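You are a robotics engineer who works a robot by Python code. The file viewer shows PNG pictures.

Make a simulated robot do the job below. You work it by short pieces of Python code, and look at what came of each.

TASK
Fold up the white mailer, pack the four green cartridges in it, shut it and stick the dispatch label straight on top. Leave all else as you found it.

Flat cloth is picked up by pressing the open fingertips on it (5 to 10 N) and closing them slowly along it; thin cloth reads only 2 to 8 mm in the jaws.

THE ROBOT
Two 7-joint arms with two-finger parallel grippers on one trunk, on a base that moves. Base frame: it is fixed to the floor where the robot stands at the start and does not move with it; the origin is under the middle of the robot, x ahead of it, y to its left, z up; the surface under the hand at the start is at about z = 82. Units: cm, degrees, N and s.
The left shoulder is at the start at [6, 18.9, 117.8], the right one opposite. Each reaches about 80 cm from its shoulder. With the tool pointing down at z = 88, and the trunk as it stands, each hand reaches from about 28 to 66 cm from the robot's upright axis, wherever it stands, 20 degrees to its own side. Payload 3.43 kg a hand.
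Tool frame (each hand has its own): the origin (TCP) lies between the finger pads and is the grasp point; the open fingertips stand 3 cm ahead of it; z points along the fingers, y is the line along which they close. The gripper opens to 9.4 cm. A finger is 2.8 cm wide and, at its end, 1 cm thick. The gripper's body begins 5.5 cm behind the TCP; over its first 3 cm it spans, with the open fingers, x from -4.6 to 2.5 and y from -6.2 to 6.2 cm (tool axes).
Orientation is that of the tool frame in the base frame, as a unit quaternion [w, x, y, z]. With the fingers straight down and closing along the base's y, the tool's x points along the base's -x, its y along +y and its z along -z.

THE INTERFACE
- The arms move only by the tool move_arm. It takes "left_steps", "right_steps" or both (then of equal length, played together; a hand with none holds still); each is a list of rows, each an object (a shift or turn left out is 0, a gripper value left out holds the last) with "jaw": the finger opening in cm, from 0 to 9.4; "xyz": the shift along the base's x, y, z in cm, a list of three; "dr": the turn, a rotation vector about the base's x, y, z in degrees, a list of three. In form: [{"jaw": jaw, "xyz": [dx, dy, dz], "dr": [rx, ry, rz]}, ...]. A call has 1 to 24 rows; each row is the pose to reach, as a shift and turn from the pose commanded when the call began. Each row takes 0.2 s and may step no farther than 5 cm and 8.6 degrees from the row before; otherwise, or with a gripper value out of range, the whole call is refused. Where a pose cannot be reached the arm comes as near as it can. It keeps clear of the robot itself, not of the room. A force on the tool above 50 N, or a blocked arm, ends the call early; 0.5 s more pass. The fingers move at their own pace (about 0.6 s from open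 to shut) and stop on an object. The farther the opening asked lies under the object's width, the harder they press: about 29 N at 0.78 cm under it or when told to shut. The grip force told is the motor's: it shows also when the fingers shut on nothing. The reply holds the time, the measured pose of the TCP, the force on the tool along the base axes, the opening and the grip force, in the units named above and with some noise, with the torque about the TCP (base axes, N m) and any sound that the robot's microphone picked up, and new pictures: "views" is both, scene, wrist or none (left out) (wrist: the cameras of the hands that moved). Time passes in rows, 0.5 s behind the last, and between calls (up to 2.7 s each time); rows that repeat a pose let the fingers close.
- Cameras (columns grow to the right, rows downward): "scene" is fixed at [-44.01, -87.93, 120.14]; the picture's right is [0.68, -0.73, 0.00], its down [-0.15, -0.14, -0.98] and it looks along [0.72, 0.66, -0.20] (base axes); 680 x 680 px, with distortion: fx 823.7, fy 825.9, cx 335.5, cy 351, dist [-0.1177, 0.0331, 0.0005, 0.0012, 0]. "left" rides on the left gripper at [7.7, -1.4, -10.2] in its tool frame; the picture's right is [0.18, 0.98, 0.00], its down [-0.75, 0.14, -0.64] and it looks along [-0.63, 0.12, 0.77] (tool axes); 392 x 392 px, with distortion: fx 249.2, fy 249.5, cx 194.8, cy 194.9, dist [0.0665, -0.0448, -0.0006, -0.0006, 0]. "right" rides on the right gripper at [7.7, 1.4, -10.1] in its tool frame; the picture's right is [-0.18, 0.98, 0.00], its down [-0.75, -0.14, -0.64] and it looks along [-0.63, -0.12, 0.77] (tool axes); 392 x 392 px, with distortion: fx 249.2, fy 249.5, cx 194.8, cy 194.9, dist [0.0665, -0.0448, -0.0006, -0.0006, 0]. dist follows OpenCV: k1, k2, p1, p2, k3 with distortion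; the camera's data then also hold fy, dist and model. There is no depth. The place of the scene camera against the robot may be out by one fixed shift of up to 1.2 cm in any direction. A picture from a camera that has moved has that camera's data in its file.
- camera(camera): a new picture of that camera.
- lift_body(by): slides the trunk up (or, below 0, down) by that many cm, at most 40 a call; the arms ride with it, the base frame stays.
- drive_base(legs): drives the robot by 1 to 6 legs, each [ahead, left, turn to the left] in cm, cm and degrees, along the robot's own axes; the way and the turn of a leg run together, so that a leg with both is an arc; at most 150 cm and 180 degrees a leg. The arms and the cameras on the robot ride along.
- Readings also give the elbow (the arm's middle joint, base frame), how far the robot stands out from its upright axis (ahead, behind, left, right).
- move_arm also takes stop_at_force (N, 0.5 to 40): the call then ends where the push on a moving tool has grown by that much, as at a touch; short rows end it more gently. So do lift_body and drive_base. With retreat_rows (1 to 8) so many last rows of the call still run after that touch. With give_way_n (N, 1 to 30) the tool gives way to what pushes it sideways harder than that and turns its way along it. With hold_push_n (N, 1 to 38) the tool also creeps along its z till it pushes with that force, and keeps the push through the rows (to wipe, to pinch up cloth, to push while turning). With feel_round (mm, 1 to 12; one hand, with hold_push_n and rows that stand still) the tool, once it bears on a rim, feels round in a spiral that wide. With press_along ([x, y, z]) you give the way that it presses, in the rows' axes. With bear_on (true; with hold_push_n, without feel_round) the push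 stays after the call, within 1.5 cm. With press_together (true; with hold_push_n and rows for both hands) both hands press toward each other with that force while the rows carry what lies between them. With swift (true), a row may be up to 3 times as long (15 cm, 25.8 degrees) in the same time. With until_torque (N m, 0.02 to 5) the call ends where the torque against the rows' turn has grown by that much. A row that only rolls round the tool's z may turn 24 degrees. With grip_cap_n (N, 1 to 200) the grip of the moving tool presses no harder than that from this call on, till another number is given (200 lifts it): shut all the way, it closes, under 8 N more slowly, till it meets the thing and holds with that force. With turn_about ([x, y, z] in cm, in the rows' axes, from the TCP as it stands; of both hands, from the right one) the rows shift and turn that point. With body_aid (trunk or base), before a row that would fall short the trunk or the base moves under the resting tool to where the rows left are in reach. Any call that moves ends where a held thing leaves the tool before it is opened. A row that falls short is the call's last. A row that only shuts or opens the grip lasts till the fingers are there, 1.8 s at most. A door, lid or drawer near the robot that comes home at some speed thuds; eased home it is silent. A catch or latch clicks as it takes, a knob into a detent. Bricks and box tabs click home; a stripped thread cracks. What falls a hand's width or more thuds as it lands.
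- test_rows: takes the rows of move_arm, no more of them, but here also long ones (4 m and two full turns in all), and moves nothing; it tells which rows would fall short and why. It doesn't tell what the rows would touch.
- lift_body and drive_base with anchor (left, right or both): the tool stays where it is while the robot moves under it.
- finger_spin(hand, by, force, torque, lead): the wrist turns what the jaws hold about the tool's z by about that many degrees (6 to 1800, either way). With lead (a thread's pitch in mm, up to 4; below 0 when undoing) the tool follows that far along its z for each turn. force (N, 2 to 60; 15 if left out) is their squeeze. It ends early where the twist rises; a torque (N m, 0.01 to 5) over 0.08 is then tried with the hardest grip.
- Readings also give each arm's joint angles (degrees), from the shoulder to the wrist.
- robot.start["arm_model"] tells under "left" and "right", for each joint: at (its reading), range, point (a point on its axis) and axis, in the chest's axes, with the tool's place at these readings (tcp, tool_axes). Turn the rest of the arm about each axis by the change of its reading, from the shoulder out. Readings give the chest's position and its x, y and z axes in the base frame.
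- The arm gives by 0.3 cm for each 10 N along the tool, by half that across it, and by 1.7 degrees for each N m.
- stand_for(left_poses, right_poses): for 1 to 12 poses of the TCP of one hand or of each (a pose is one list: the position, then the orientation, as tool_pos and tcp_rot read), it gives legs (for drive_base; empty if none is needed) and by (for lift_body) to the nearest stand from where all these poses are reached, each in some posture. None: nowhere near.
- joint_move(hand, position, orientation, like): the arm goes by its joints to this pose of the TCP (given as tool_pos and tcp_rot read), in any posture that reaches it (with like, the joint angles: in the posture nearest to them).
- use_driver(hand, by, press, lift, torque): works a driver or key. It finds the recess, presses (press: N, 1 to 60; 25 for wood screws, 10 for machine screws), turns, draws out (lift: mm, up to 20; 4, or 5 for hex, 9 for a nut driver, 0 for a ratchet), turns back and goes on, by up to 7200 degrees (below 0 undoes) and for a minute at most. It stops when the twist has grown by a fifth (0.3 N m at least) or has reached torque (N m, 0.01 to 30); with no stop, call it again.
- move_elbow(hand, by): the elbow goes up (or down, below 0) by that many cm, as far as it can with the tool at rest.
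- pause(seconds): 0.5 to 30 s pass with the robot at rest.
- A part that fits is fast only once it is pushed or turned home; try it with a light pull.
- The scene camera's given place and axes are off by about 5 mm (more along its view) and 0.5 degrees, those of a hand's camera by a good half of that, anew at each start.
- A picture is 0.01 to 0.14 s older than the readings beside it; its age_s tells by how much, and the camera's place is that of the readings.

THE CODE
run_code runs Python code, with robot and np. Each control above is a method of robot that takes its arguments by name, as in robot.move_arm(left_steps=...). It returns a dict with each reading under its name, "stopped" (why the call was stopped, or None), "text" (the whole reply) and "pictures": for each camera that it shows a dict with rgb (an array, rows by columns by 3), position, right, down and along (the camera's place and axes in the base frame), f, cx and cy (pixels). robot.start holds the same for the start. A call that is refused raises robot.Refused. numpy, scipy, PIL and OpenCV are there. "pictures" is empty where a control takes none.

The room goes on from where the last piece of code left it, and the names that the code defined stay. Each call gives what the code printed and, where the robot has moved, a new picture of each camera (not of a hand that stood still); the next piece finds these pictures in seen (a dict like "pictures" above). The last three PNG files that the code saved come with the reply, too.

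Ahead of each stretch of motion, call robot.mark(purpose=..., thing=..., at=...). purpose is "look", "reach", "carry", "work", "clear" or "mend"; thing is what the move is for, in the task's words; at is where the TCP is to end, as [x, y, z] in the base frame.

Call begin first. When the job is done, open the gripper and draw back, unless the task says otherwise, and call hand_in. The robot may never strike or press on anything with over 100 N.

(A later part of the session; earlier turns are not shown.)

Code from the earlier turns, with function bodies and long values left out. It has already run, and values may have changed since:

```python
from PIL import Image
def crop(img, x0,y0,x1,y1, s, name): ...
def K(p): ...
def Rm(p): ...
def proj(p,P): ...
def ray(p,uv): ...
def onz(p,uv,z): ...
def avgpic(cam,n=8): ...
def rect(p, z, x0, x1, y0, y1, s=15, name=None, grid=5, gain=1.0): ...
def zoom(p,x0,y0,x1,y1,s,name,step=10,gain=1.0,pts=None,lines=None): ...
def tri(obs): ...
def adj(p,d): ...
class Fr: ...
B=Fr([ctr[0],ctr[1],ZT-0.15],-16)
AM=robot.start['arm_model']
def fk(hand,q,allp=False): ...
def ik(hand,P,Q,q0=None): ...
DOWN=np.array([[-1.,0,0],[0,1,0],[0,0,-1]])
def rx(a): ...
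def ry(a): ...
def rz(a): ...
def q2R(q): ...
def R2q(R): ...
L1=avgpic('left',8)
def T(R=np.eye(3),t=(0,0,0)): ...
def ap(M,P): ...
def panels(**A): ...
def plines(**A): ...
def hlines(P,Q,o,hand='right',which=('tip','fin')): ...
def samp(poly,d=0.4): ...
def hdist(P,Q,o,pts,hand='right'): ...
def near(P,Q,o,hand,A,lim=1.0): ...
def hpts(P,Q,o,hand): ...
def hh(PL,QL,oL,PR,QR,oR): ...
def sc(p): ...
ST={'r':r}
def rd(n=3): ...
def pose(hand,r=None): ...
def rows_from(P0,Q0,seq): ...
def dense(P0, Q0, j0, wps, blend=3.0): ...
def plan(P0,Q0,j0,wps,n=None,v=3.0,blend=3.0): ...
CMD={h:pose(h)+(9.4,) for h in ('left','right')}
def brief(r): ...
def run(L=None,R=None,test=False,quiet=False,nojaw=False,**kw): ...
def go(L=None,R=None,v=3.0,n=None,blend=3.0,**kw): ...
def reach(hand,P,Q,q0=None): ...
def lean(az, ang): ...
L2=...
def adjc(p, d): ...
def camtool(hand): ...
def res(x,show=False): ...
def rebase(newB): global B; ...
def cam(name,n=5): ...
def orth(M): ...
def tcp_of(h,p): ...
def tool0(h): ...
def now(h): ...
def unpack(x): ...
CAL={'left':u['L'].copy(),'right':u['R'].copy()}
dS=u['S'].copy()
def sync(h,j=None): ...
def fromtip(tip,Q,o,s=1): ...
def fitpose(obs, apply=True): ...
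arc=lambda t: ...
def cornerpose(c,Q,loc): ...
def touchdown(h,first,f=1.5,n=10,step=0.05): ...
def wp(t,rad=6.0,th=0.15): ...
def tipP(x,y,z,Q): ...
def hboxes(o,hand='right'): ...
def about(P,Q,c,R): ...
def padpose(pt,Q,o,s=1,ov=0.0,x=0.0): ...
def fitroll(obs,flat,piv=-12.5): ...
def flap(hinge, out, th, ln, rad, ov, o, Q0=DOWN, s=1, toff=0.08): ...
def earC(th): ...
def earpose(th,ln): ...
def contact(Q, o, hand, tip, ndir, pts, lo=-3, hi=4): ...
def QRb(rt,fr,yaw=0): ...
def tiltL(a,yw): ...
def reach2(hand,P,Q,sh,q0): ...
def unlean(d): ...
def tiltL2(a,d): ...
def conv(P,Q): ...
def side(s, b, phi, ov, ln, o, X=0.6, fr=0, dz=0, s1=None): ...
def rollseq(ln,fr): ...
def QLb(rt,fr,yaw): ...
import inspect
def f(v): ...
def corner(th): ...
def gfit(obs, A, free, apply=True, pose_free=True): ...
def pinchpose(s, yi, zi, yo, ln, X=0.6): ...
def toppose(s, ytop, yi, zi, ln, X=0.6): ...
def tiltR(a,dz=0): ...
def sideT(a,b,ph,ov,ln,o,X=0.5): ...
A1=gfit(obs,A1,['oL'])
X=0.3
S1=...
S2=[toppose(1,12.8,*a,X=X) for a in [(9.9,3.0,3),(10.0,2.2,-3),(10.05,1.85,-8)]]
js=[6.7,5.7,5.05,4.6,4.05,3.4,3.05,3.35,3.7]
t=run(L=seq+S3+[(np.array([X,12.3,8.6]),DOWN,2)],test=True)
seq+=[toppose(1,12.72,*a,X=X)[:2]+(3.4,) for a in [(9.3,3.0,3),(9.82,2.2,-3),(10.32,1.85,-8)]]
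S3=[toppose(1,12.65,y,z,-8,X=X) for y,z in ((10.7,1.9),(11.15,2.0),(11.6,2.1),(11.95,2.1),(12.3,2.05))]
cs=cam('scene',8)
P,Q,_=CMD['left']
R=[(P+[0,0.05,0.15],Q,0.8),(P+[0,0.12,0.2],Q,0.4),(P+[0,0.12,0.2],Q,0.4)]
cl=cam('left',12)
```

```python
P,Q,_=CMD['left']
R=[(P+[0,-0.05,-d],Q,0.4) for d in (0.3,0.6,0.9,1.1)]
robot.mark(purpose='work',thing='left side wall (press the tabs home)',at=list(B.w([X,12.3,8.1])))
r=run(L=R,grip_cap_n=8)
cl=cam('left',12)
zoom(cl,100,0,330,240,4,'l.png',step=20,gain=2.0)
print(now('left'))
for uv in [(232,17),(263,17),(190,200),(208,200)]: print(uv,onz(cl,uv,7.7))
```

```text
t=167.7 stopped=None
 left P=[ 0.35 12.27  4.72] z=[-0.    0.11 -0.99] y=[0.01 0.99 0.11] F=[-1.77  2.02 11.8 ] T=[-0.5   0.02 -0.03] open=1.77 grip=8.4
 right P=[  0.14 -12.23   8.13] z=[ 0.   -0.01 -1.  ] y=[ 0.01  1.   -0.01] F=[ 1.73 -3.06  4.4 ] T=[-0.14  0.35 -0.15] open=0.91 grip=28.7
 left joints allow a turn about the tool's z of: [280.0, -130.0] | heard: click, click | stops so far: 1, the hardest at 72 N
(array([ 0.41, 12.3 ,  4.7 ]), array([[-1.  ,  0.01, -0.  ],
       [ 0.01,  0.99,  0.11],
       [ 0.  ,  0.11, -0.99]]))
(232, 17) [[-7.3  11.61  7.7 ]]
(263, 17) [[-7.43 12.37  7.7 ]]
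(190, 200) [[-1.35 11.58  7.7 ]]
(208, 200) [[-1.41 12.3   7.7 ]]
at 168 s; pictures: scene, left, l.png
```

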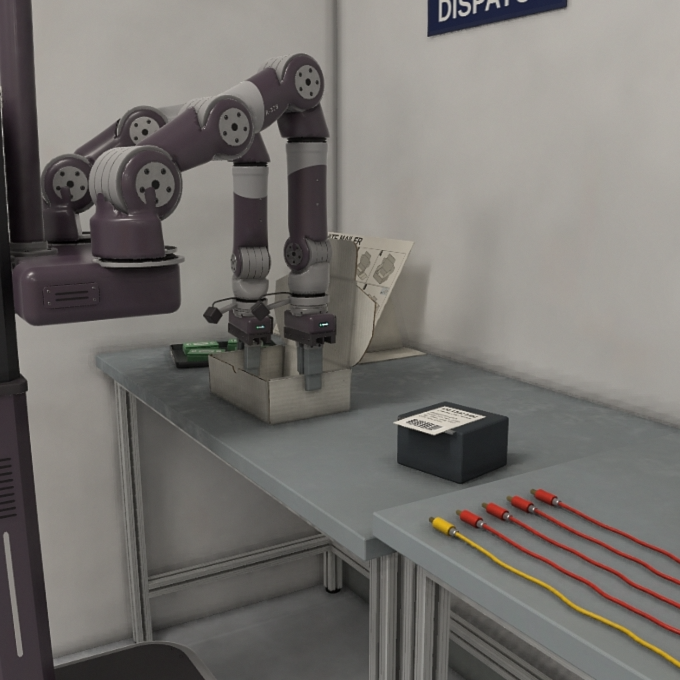

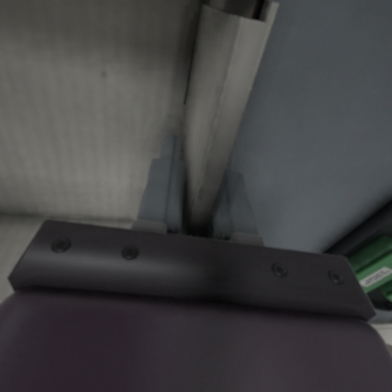

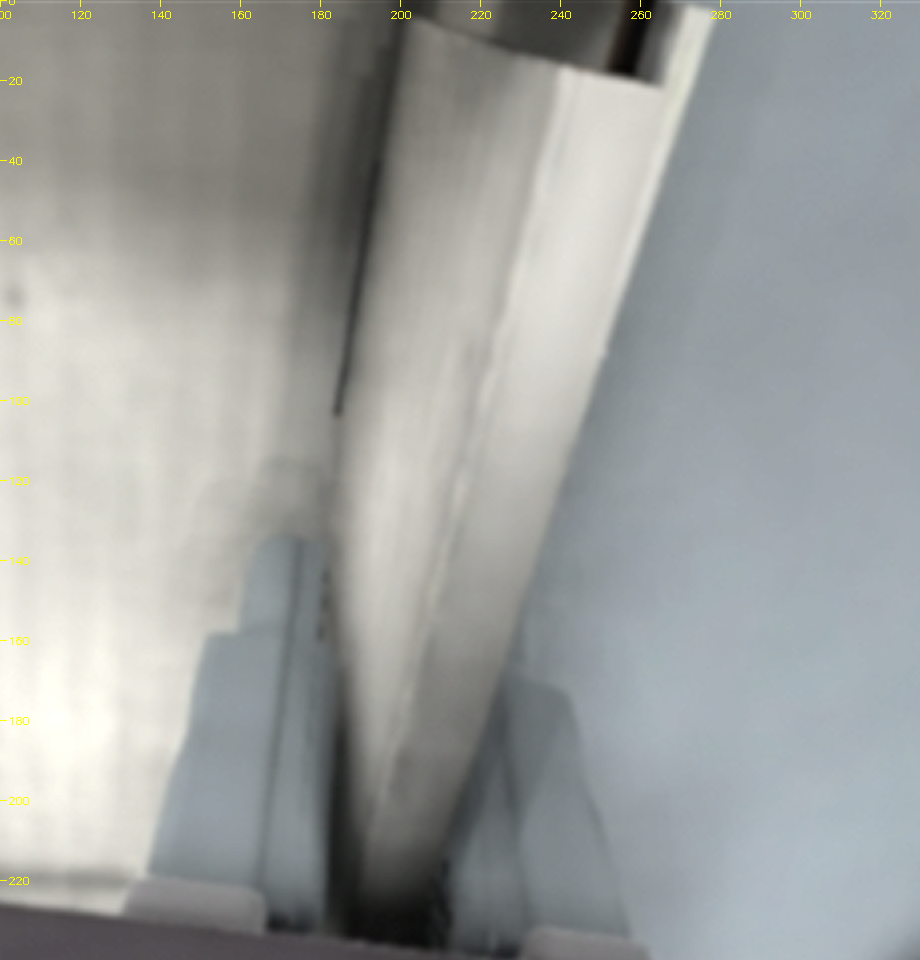

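```python
A1.update(oL=90,sL=90,iL=90)
c1=B.cam(adjc(L1,CAL['left'])); c2=B.cam(adjc(L2,CAL['left']))
print(c1['position'],c2['position'])
zoom(c1,0,0,392,392,2.5,'l.png',step=20,gain=1.4)
zoom(c2,0,0,392,392,2.5,'l2.png',step=20,gain=1.4)
s1=B.cam(adj(S1,dS))
zoom(s1,160,320,300,385,8,'s.png',gain=1.4)
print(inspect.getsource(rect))
```

```text
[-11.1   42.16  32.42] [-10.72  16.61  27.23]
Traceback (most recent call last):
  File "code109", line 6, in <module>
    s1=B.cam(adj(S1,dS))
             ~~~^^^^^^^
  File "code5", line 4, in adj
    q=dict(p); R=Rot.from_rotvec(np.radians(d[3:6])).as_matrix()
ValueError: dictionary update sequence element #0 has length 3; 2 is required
at 168 s; pictures: l.png, l2.png
```

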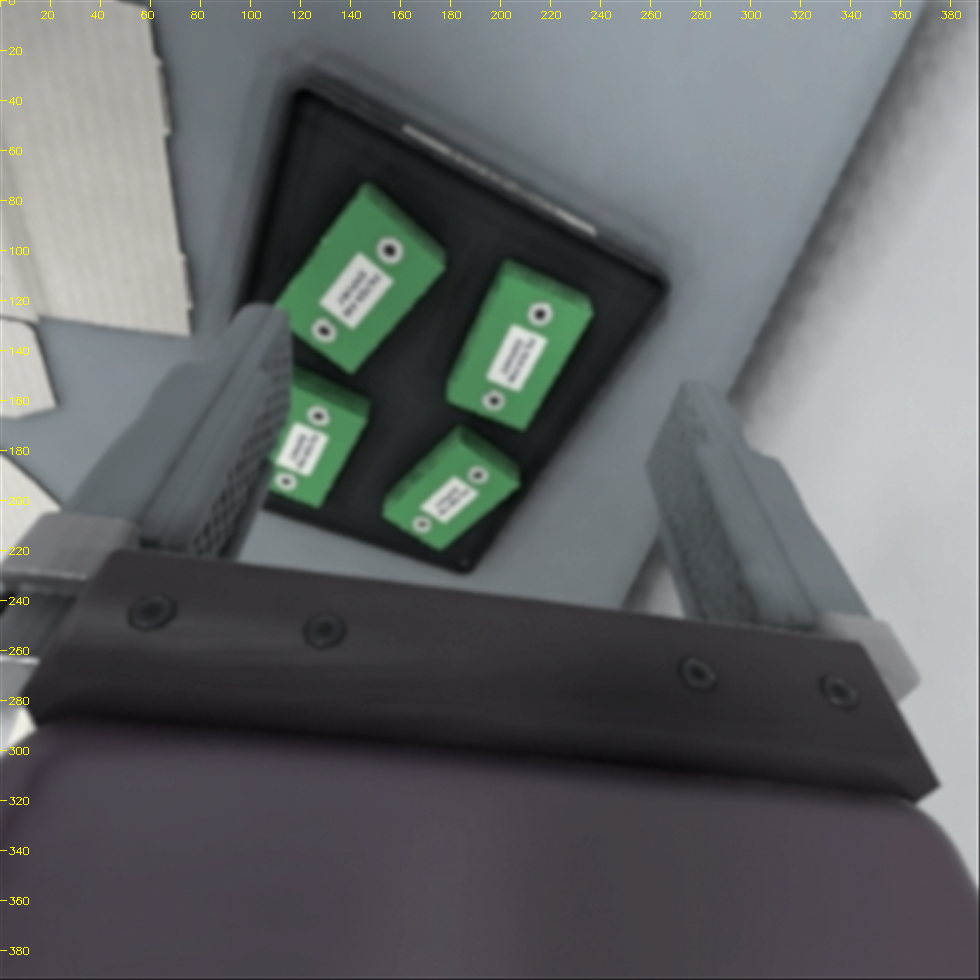

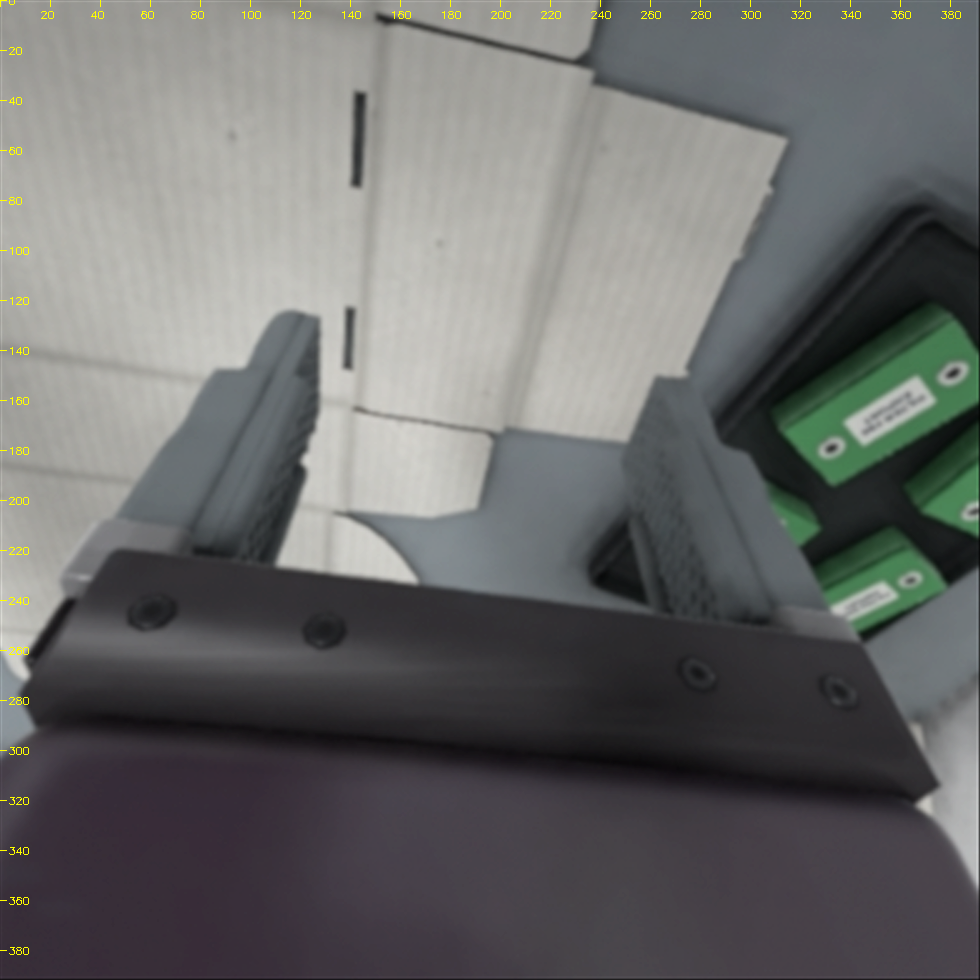

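```python
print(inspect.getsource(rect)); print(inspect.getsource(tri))
zoom(c1,95,55,250,230,6,'l.png',step=10,gain=1.5)
print(tri([c1,c2],[(155.5,100),(381,149)]) if True else '')
print(tri([c1,c2],[(129.3,132),(332.5,179)]))
```

```text
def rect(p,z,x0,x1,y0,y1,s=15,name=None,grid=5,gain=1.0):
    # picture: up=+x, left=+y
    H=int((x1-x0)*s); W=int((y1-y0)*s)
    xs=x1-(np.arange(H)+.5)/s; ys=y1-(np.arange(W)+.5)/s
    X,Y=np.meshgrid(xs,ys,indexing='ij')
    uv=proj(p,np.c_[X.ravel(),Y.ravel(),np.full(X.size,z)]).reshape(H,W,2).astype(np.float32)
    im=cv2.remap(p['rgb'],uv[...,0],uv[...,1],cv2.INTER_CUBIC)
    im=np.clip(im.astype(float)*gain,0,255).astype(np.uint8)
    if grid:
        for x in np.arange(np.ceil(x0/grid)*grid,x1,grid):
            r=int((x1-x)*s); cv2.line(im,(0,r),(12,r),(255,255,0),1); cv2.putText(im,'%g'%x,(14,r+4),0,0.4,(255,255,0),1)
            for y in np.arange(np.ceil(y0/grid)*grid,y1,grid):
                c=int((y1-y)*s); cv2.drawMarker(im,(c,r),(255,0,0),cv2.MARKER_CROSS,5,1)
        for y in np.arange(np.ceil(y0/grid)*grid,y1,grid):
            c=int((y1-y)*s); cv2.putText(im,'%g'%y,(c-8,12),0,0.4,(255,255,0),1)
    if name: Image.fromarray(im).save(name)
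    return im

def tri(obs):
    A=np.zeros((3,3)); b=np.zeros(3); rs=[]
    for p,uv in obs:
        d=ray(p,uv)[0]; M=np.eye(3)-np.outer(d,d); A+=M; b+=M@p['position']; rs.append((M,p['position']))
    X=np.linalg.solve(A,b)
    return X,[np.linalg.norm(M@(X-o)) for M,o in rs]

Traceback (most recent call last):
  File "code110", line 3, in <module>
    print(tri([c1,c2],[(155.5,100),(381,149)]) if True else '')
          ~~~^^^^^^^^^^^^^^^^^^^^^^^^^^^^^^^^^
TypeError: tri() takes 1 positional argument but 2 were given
at 168 s; pictures: l.png
```

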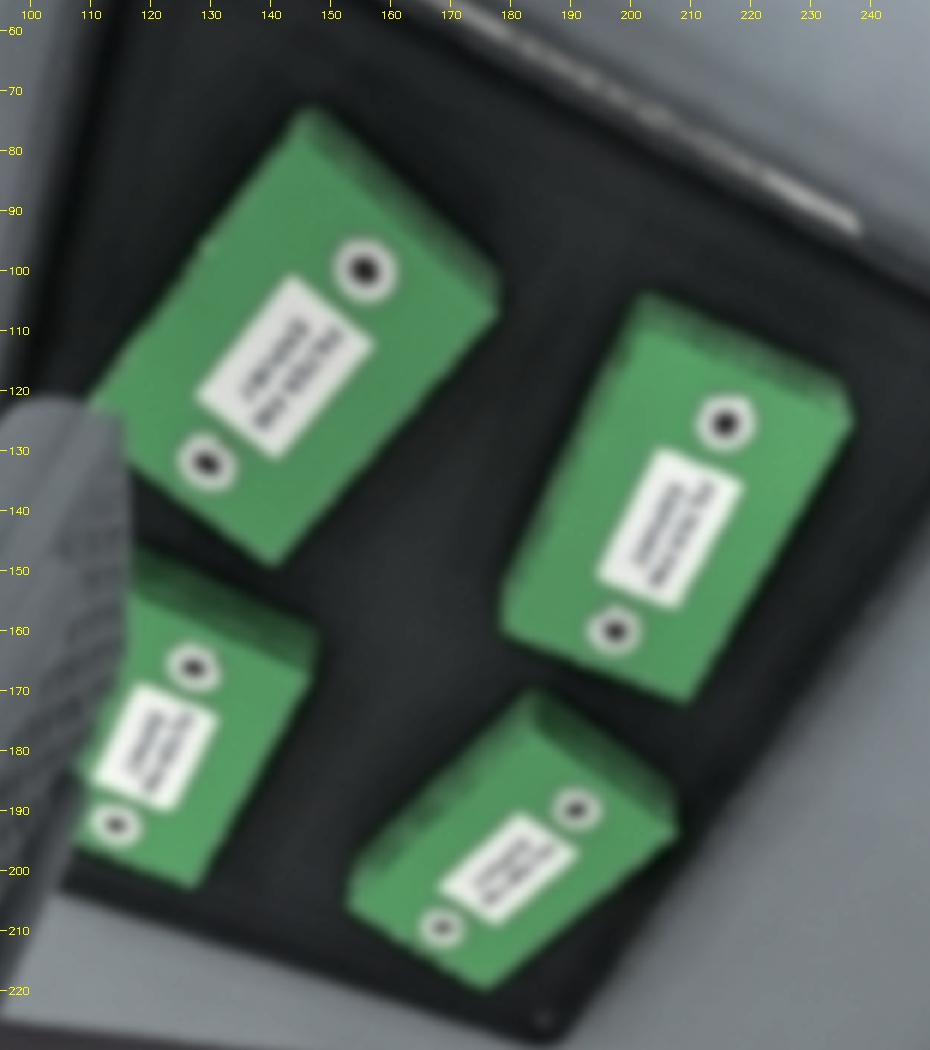

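```python
print(tri([(c1,(155.7,100)),(c2,(381,149))]),tri([(c1,(129.5,132)),(c2,(332.5,179))]),tri([(c1,(191,189.8)),(c2,(364,232))]))
holes=[[(155.7,100),(129.5,132)],[(216,125.5),(197.5,160)],[(127.2,166),(114.3,192.3)],[(191,189.8),(168.7,209.5)]]
CT=[]
for h in holes:
    a,b=onz(c1,h[0],2.3)[0],onz(c1,h[1],2.3)[0]; d=b-a
    CT.append(((a+b)/2,np.degrees(np.arctan2(d[1],d[0])))); print(CT[-1],np.linalg.norm(d))
rect(c1,2.3,-10,28,22,58,25,'l.png',gain=1.4)
cs=cam('scene',10); zoom(cs,160,325,300,385,8,'s.png',gain=1.4,pts=[c[0] for c in CT])
```

```text
(array([ 0.09, 39.07,  2.29]), [np.float64(0.002237218187580962), np.float64(0.0022372181875823438)]) (array([ 4.73, 35.96,  2.32]), [np.float64(0.011719847157823147), np.float64(0.011719847157824741)]) (array([12.9 , 45.24,  2.29]), [np.float64(0.007824296886617673), np.float64(0.00782429688661743)])
(array([ 2.41, 37.51,  2.3 ]), np.float64(-33.81622897343049)) 5.589362727482302
(array([ 4.71, 46.08,  2.3 ]), np.float64(-15.237044184713694)) 5.60443146152033
(array([12.71, 34.57,  2.3 ]), np.float64(-21.06210745465162)) 5.645548097479354
(array([15.25, 43.74,  2.3 ]), np.float64(-32.46929098726333)) 5.618326778664738
at 168 s; pictures: l.png, s.png
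```

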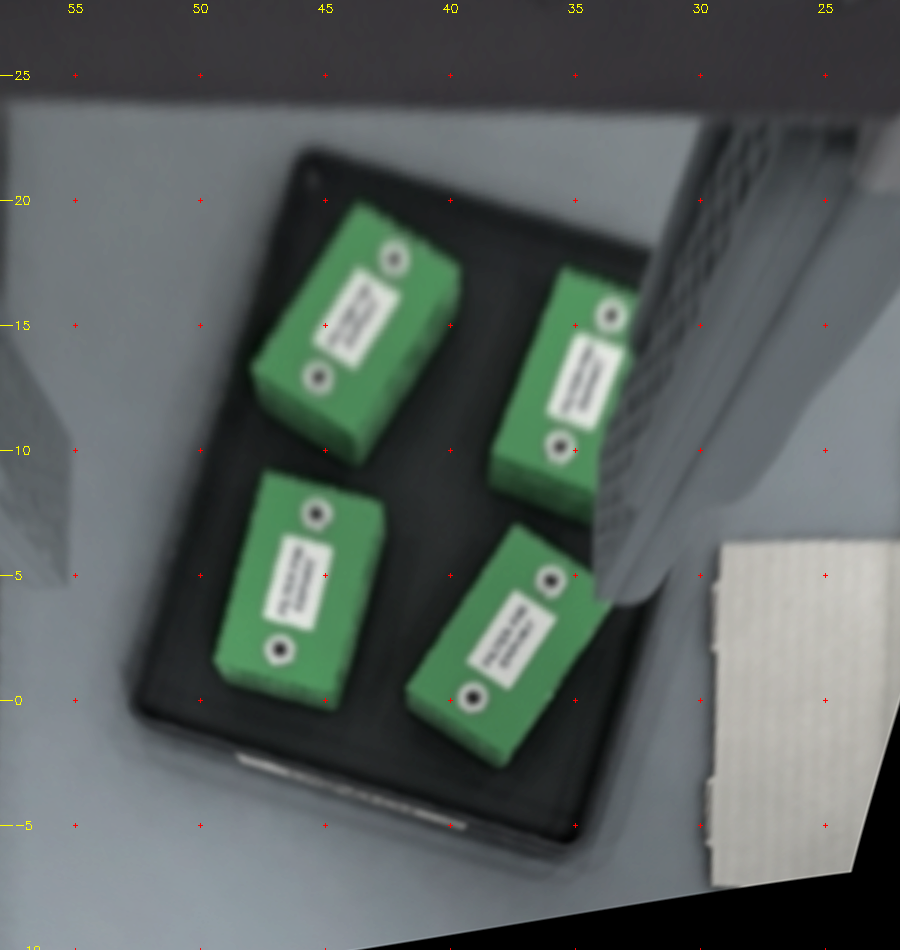

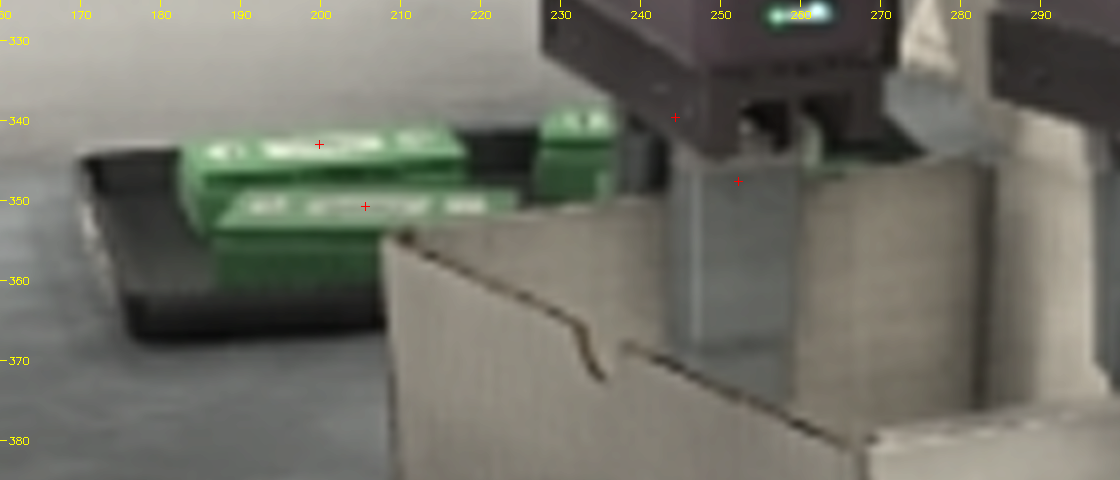

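```python
im=rect(c1,1.15,-10,28,22,58,25,None,gain=2.2)
Image.fromarray(im).save('l.png')
def cart(c,th,z0=0.3,h=2.0,l=7.6,w=4.8):
    a=np.array([np.cos(np.radians(th)),np.sin(np.radians(th)),0]); n=np.array([-a[1],a[0],0]); c=np.array([c[0],c[1],z0+h])
    return np.array([c+i*l/2*a+j*w/2*n for i,j in ((1,1),(1,-1),(-1,-1),(-1,1),(1,1))])
Lz=[cart(*c) for c in CT]
TR=np.array([(-5.7,34.5,1.15),(-0.2,53.3,1.15),(23.5,45.9,1.15),(18,27.2,1.15),(-5.7,34.5,1.15)])
for c,th in CT:
    Q=rz(th+90)@DOWN; Lz+=[l for l in hlines(tipP(c[0],c[1],0.85,Q),Q,8.9,'left',('tip',))[1:2]+hlines(tipP(c[0],c[1],0.85,Q),Q,8.9,'left',('tip',))[7:8]]
zoom(c1,80,15,280,240,5,'l2.png',step=10,gain=2.0,lines=Lz+[TR])
```

```text
at 168 s; pictures: l.png, l2.png
```

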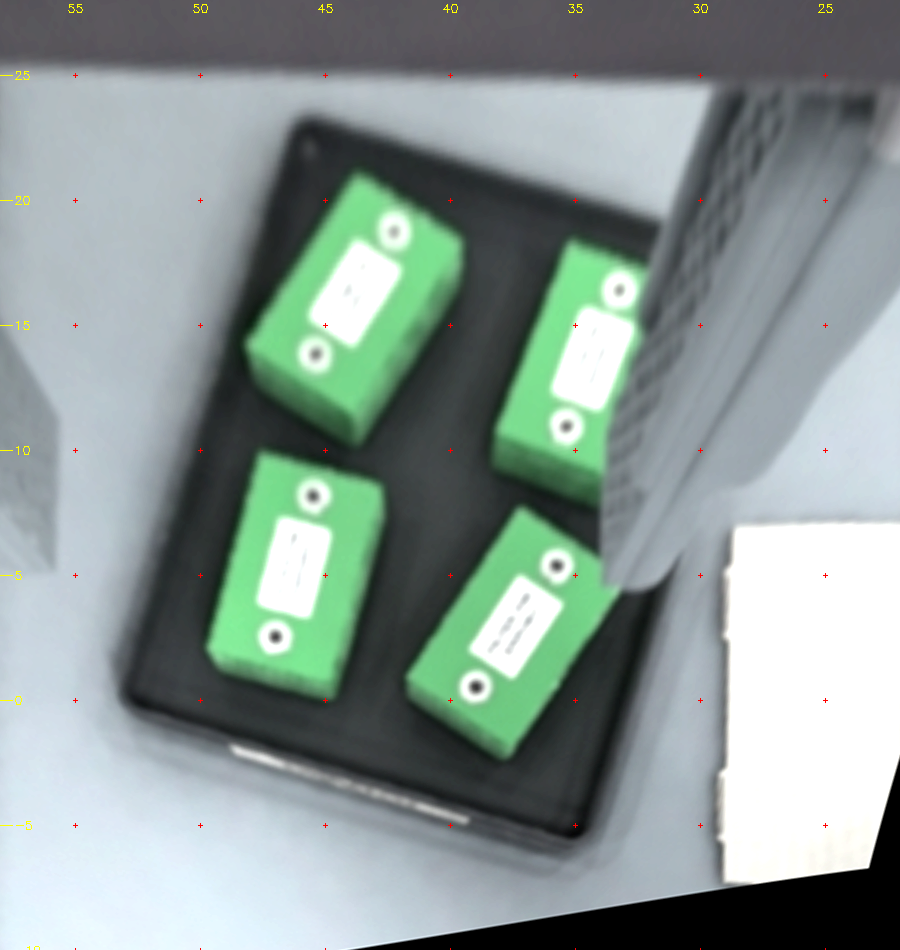

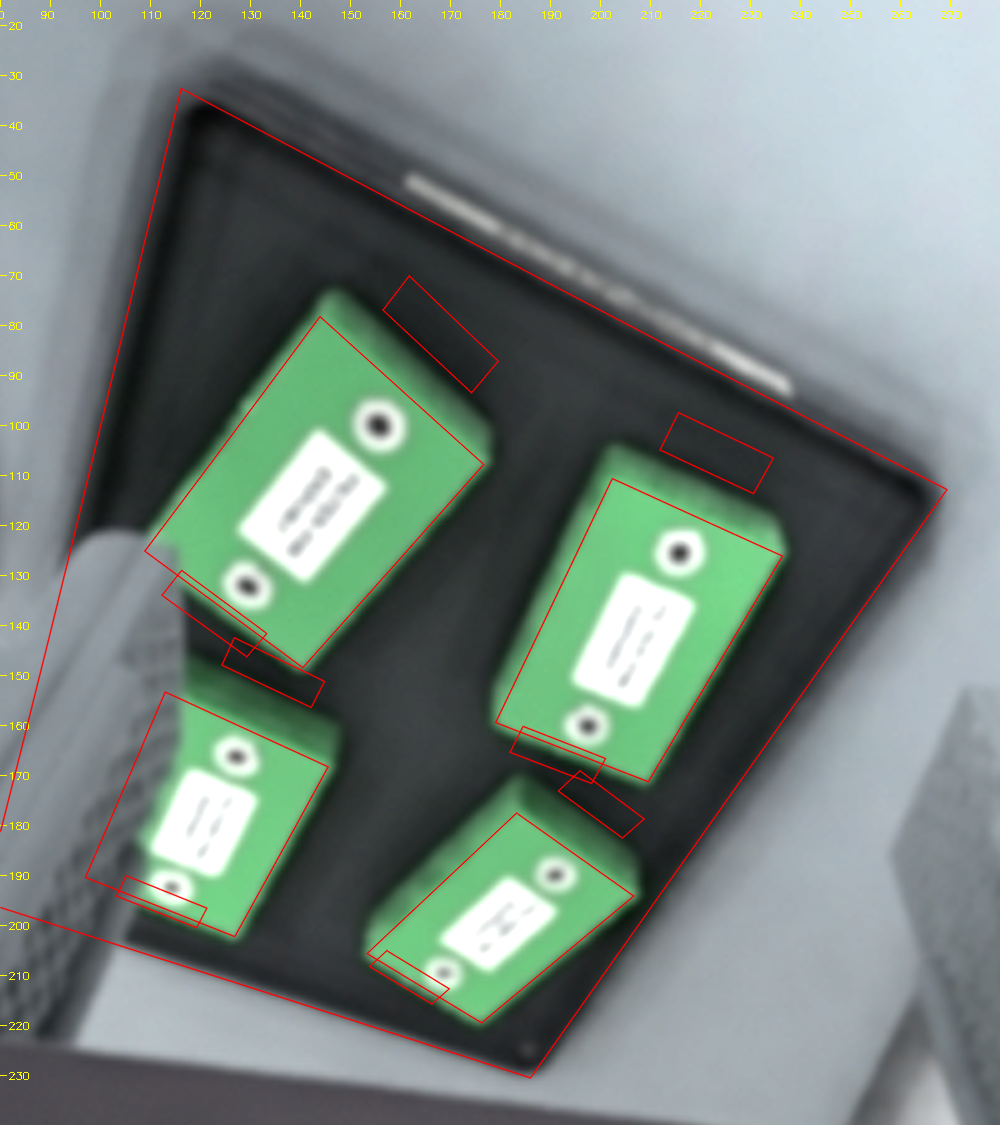

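```python
print(AM['right']['range'],AM['left']['range'])
A1.update(K=86)
def lidpt(A,k,p): panels(**A); return ap(panels.fr[k],p)
def tuckpinch(tau,yaw,rt=55,A=A1):
    AA=dict(A,tuck=tau); panels(**AA); M=panels.fr['tuck']
    # tuck frame: x from crease to edge, y = box Y, z to the inner face
    R0=M[:3,:3]@np.array([[0,0,1],[0,1,0],[-1,0,0]])   # maps box axes (upright tuck) to the folded tuck
    Q=R0@lean(-90,rt)@rz(yaw)@DOWN
    tip=ap(M,[4.4,-9.3,0]); return tip-Q@[0,0,3.],Q
panels(**A1); print(panels.fr['tuck'])
for yaw in (90,-90):
    for rt in (45,60,75):
        P,Q=tuckpinch(0,yaw,rt)
        seq=[(CMD['right'][0]+[0,-1,5],DOWN,3),(P-Q@[0,0,9.],Q,4),(P,Q,4)]+[tuckpinch(t_,yaw,rt)+(0,) for t_ in (25,50,75,103)]
        print(yaw,rt,P,Q[:,2],end=' '); t=run(R=seq,test=True)
```

```text
[[-129.0, 129.0], [-18.0, 155.0], [-26.0, 95.0], [2.0, 147.0], [-164.0, 164.0], [-115.0, 55.0], [-172.0, 172.0]] [[-129.0, 129.0], [-18.0, 155.0], [-26.0, 95.0], [2.0, 147.0], [-164.0, 164.0], [-115.0, 55.0], [-172.0, 172.0]]
[[ 0.07  0.   -1.    9.57]
 [ 0.    1.    0.    0.  ]
 [ 1.    0.    0.07 22.87]
 [ 0.    0.    0.    1.  ]]
90 45 [ 10.03 -11.42  29.38] [-0.05  0.71 -0.71] right hand would fall short: row 2, 3, 4, 5, 6, 7 (row 2: joint 6 at its end (1 is at the shoulder); short by 6.1 cm and 23.0 degrees; another posture of the arm reaches the last pose; with body_aid the robot looks for a place from which the rows are in reach)
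90 60 [  9.99 -11.9   28.76] [-0.03  0.87 -0.5 ] right hand would fall short: row 2, 3, 4, 5, 6, 7 (row 2: joint 6 at its end (1 is at the shoulder); short by 7.2 cm and 31.0 degrees; another posture of the arm reaches the last pose; with body_aid the robot looks for a place from which the rows are in reach)
90 75 [  9.94 -12.2   28.04] [-0.02  0.97 -0.26] right hand would fall short: row 2, 3, 4, 5, 6, 7 (row 2: joint 6 at its end (1 is at the shoulder); short by 8.1 cm and 41.0 degrees; another posture of the arm reaches the last pose; with body_aid the robot looks for a place from which the rows are in reach)
-90 45 [ 10.03 -11.42  29.38] [-0.05  0.71 -0.71] right hand would fall short: row 2, 3, 4, 5, 6, 7 (row 2: joint 6 at its end (1 is at the shoulder); short by 12.0 cm and 47.0 degrees; another posture of the arm reaches the last pose; with body_aid the robot looks for a place from which the rows are in reach)
-90 60 [  9.99 -11.9   28.76] [-0.03  0.87 -0.5 ] right hand would fall short: row 2, 3, 4, 5, 6, 7 (row 2: joint 6 at its end (1 is at the shoulder); short by 13.1 cm and 58.0 degrees; another posture of the arm reaches the last pose; with body_aid the robot looks for a place from which the rows are in reach)
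-90 75 [  9.94 -12.2   28.04] [-0.02  0.97 -0.26] right hand would fall short: row 2, 3, 4, 5, 6, 7 (row 2: joint 6 at its end (1 is at the shoulder); short by 13.2 cm and 69.0 degrees; another posture of the arm reaches the last pose; with body_aid the robot looks for a place from which the rows are in reach)
at 168 s; pictures: scene
```

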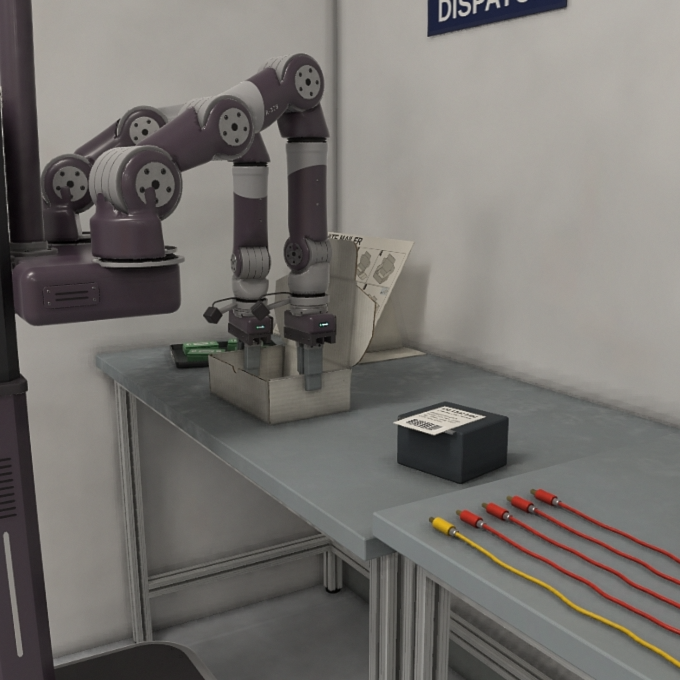

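```python
SL=[(3.1,-4.85),(-2.6,-4.85),(3.1,4.85),(-2.6,4.85)]
def gq(i): return rz(CT[i][1]+90)@DOWN
def gp(i,z): return tipP(CT[i][0][0],CT[i][0][1],z,gq(i))
sync('left',0.4)
for i in range(4):
    seq=[(tipP(0,12.2,10,DOWN),DOWN,3),(gp(i,7),gq(i),9),(gp(i,0.85),gq(i),9),(gp(i,8),gq(i),9),(tipP(0,14,10.5,DOWN),DOWN,9),(tipP(*SL[i],10,DOWN),DOWN,9),(tipP(*SL[i],0.7,DOWN),DOWN,9)]
    print(i,end=' '); t=run(L=seq,test=True)
```

```text
0 left hand would fall short: row 6, 7 (row 6: the arm would meet the other arm; short by 1.8 cm and 0.0 degrees; the last pose is in reach with the trunk moved by 20.0 cm; with body_aid the robot looks for a place from which the rows are in reach)
1 left hand would fall short: row 6, 7 (row 6: the arm would meet the other arm; short by 1.8 cm and 0.0 degrees; the last pose is in reach with the trunk moved by 20.0 cm; with body_aid the robot looks for a place from which the rows are in reach)
2 every row is in reach
3 every row is in reach
at 168 s; pictures: scene
```

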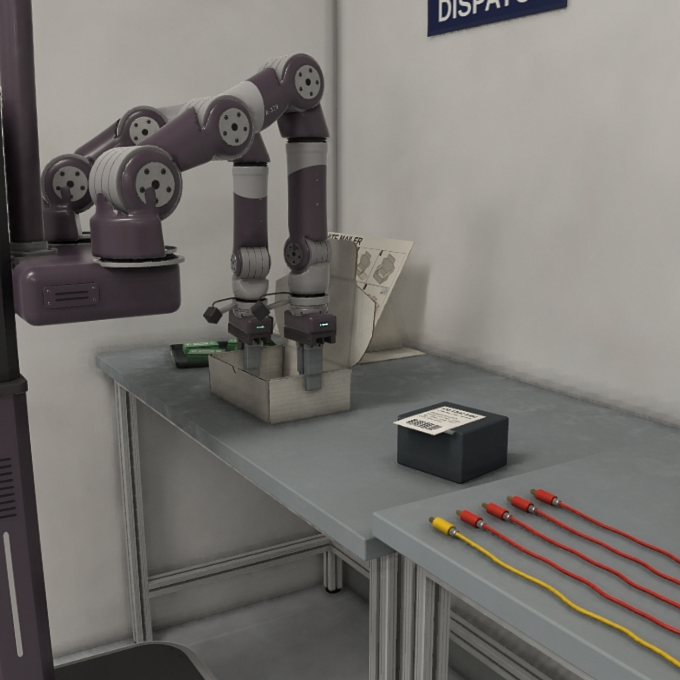

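```python
print(ST['r']['right_joint angles'],ST['r']['left_joint angles'])
def track(hand,seq,q0=None,chest=None,show=True,step=6):
    # follow poses continuously with my own IK; chest=(X,Y,Z,yaw) in the box frame, or as it stands
    r=ST['r']
    if chest is None: Ax=np.array(r['chest axes']); c=np.array(r['chest position'])
    else: c=B.w(chest[:3]); Ax=(B.R@rz(chest[3])).T
    q=np.array(r[hand+'_joint angles'] if q0 is None else q0,float); worst=0; out=[]
    for P,Q,*_ in seq:
        q,e=ik(hand,Ax@(B.w(P)-c),Ax@B.R@Q,q); worst=max(worst,e); out.append(q)
        if show: print(q.round(0),round(e,2))
    return worst,out
for yaw in (90,-90):
    print(yaw)
    P,Q=tuckpinch(0,yaw,45)
    q0=[-10,55,0,125,-100,-10,110]
    track('right',[(np.array([0,-16,16]),lean(-90,15)@rz(yaw/3)@DOWN),(np.array([4,-20,26]),lean(-90,30)@rz(yaw*2/3)@DOWN),(P-Q@[0,0,9.],Q),(P,Q)]+[tuckpinch(t_,yaw,45) for t_ in (25,50,75,103)],q0)
print(B.l(ST['r']['chest position']))
```

```text
[-11.4, 59.6, -8.7, 129.1, -98.3, 0.6, 108.6] [-17.1, 56.5, 10.3, 114.1, -80.5, 6.1, 98.6]
90
[   5.   43.   -4.  131. -126.  -19.   90.] 0.0
[  18.   39.  -11.  121. -142.  -49.   70.] 0.0
[  17.   45.  -17.  100. -138.  -78.   54.] 0.0
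[  10.   47.  -13.  107. -131.  -65.   48.] 0.0
[  13.   35.   -7.  126. -106.  -51.    4.] 0.0
[ 16.  32.   6. 136. -75. -59. -50.] 0.0
[ 20.  41.  20. 133. -66. -82. -90.] 0.0
[  21.   59.   29.  116.  -72. -105. -119.] 0.0
-90
[   5.   45.   -7.  133. -126.  -18.  150.] 0.0
[  22.   39.  -12.  129. -128.  -44.  170.] 3.43
[ 23.  36. -12. 134. -98. -55. 170.] 13.52
[ 12.  43. -12. 135. -89. -50. 170.] 10.59
[ 13.  39. -12. 134. -95. -51. 170.] 2.17
[ 16.  39.  -6. 143. -75. -59. 129.] 0.0
[ 20.  50.   6. 141. -65. -84.  88.] 0.0
[  21.   68.   13.  126.  -73. -106.   58.] 0.0
[-36.71   1.38  40.33]
at 168 s; pictures: none, as the robot has not moved
```

```python
Pm,Qm=now('right'); CMD['right']=(Pm-[0,0,0.1],Qm,0.)
P,Q=tuckpinch(0,90,50)
def rightaway():
    Q1=lean(-90,5)@DOWN; Q2=lean(-90,12)@rz(10)@DOWN; Q3=lean(-90,30)@rz(50)@DOWN
    return [(tipP(0.2,-12.3,6.3,Q1),Q1,3.5),(tipP(0.2,-12.6,9.3,Q2),Q2,3.5),(tipP(1.5,-20,16,Q3),Q3,3.5),(tipP(6.5,-21,28,Q),Q,3.5)]
Rs=plan(*CMD['right'],rightaway(),n=18,blend=2)
t=run(R=Rs+[(P-Q@[0,0,5.],Q,4),(P,Q,4)]+[tuckpinch(t_,90,50)+(0,) for t_ in (25,50,75,103)],test=True)
track('right',Rs[::2])
for p in Rs: print(p[0],near(p[0],p[1],p[2],'right',A1,0.8))
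```

```text
every row is in reach
[ -10.   60.  -10.  130. -101.   -2.  110.] 0.0
[  -4.   55.  -10.  132. -103.  -10.   99.] 0.0
[   4.   52.  -11.  134. -110.  -17.   87.] 0.0
[  11.   51.  -12.  133. -119.  -24.   78.] 0.0
[  18.   50.  -14.  130. -129.  -33.   70.] 0.0
[  23.   51.  -16.  126. -135.  -44.   61.] 0.0
[  25.   50.  -18.  121. -137.  -55.   53.] 0.0
[  27.   52.  -20.  114. -138.  -67.   45.] 0.0
[  27.   54.  -22.  108. -138.  -76.   40.] 0.0
[  0.16 -12.29   8.6 ] ['tip-FR 0.6', 'tip-KR 0.6', 'tip-oR 0.4', 'fin-oR 0.5', 'tip-sR 0.3', 'fin-sR 0.4', 'tip-iR 0.3', 'fin-iR 0.4']
[  0.2  -12.62   9.61] []
[  0.2  -12.99  11.18] []
[  0.27 -13.67  12.55] []
[  0.46 -14.91  13.53] []
[  0.66 -16.17  14.5 ] []
[  0.86 -17.42  15.46] []
[  1.06 -18.68  16.43] []
[  1.25 -19.94  17.4 ] []
[  1.48 -21.15  18.4 ] []
[  2.11 -21.71  19.95] []
[  2.92 -22.    21.73] []
[  3.73 -22.28  23.51] []
[  4.54 -22.56  25.29] []
[  5.34 -22.85  27.07] []
[  6.04 -23.09  28.62] []
[  6.47 -23.24  29.57] []
[  6.63 -23.3   29.92] []
at 168 s; pictures: scene
```

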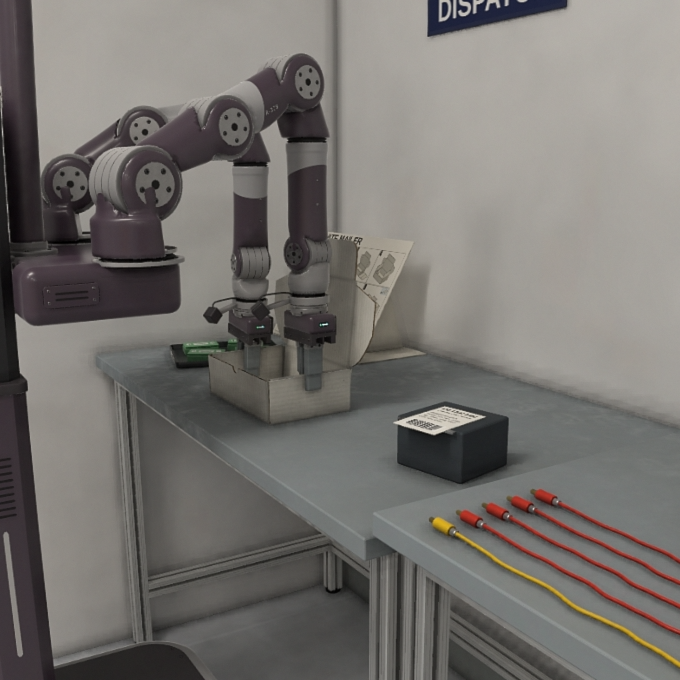

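```python
Pm,Qm=now('left'); CMD['left']=(Pm-[0,0,0.35],Qm,0.4)
Qh=rz(22)@DOWN
wl=[(tipP(0.3,12.25,6,lean(-90,2)@DOWN),lean(-90,2)@DOWN,3.4),(tipP(0.2,12.6,9.6,DOWN),DOWN,3.4),(tipP(0,24,10.5,Qh),Qh,7),(gp(0,6.5),gq(0),9.0),(gp(0,0.85),gq(0),9.0)]
L0=(Pm,Qm,3.4)
Ls=[L0]+plan(Pm,Qm,3.4,wl,n=19,blend=2.0)
R0=(CMD['right'][0]+[0,0,0.1],CMD['right'][1],3.5)
Rs=[R0]+plan(R0[0],R0[1],3.5,rightaway(),n=19,blend=2)
def jawfix(seq,j0):
    out=[]; j=j0
    for i,(P,Q,o) in enumerate(seq):
        if o is not None and (abs(o-j)>=0.35 and (abs(o-seq[-1][2])>=0.35 or o==seq[-1][2] or True)):
            j=seq[-1][2] if abs(o-seq[-1][2])<0.35 else o
        out.append((P,Q,j))
    return out
Ls=jawfix(Ls,0.4); Rs=jawfix(Rs,0.)
for p in Ls: print((p[0]+p[1]@[0,0,3]).round(1),round(p[2],1),[s for s in near(p[0],p[1],p[2],'left',A1,0.7) if 'table' not in s])
t=run(Ls,Rs,test=True)
if 'every row' in t['text']:
    robot.mark(purpose='reach',thing='first green cartridge',at=list(B.w(Ls[-1][0])))
    r=run(Ls,Rs,grip_cap_n=200)
    cl=cam('left',5); cr=cam('right',5)
    zoom(cl,0,0,392,260,3,'l.png',step=20,gain=1.5,lines=[cart(*c) for c in CT])
    zoom(cr,0,0,392,260,3,'r.png',step=20,gain=1.3,lines=plines(**A1))
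```

```text
[ 0.4 12.6  1.7] 3.4 []
[ 0.4 12.6  2.6] 3.4 []
[ 0.3 12.4  4.4] 3.4 []
[ 0.3 12.4  7.1] 3.4 []
[ 0.2 13.1  9.2] 3.4 []
[ 0.2 15.2  9.8] 4.2 []
[ 0.1 17.8 10. ] 5.0 []
[ 0.1 20.3 10.2] 5.8 []
[ 0.  22.8 10.4] 6.6 []
[ 0.2 25.  10.2] 7.1 []
[ 0.5 27.   9.6] 7.1 []
[ 0.9 28.9  9.1] 7.7 []
[ 1.2 30.8  8.5] 7.7 []
[ 1.6 32.7  7.9] 8.3 []
[ 1.9 34.7  7.3] 8.3 []
[ 2.2 36.5  6.7] 9.0 []
[ 2.4 37.5  5.1] 9.0 []
[ 2.4 37.5  2.8] 9.0 []
[ 2.4 37.5  1.4] 9.0 []
[ 2.4 37.5  0.8] 9.0 []
every row is in reach
t=172.7 stopped=None
 left P=[ 2.31 37.72  3.73] z=[-0.02  0.01 -1.  ] y=[-0.83  0.56  0.02] F=[ 0.31  0.39 -1.1 ] T=[ 0.02 -0.04 -0.02] open=9.04 grip=0.1
 right P=[  6.65 -23.28  29.81] z=[-0.05  0.76 -0.64] y=[-1.   -0.01  0.07] F=[-0.05 -0.22  0.5 ] T=[-0.03 -0.01  0.04] open=3.48 grip=0.1
 left joints allow a turn about the tool's z of: [210.0, -130.0] | right joints allow a turn about the tool's z of: [130.0, -210.0] | stops so far: 1, the hardest at 72 N
at 173 s; pictures: scene, right, left, l.png, r.png
```

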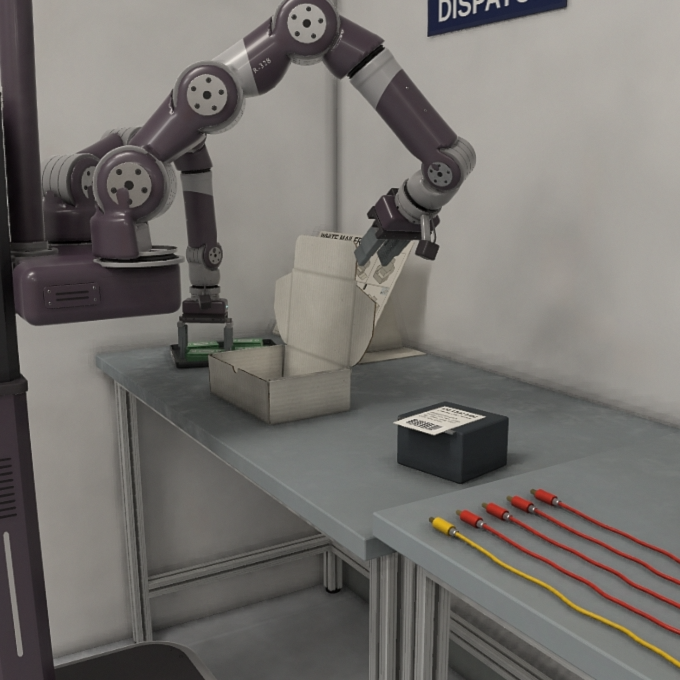

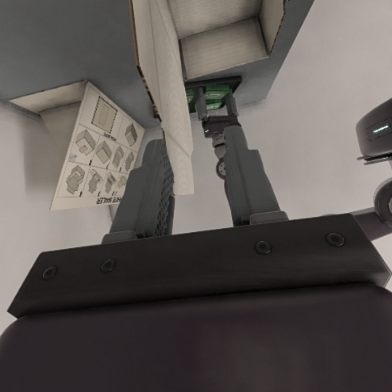

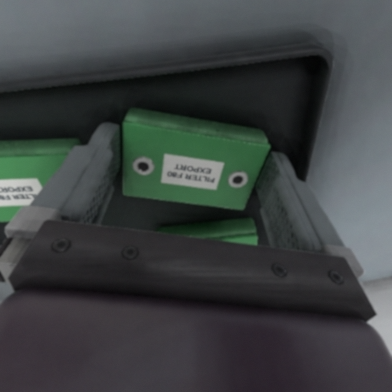

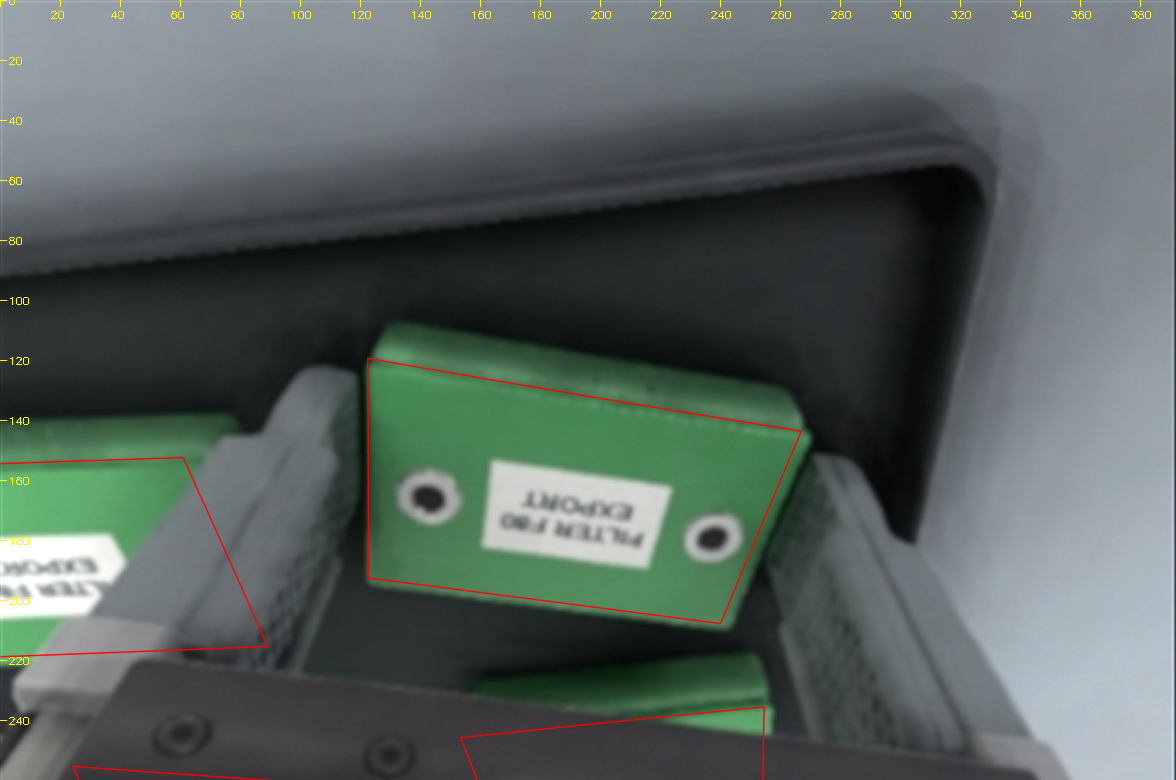

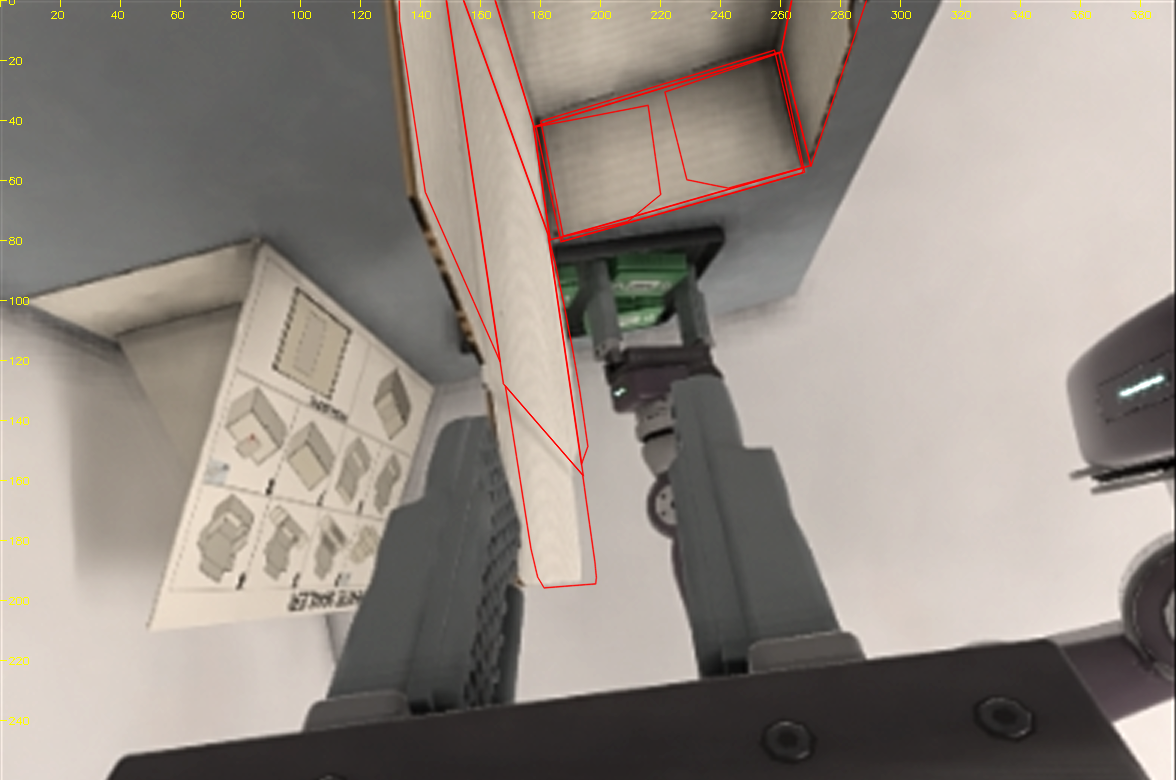

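```python
cr=cam('right',40)
# card corners in the picture
src=np.float32([(50,209.5),(88,81),(145.5,129),(121,203)])
zoom(cr,45,75,150,215,8,'r.png',step=10,gain=1.2)
im=np.array(Image.open('r.png'))[::-1,::-1]; Image.fromarray(np.ascontiguousarray(im)).save('r.png')
cs=cam('scene',30); zoom(cs,300,225,420,345,8,'s.png',step=10,gain=1.2)
```

```text
at 173 s; pictures: r.png, s.png
```

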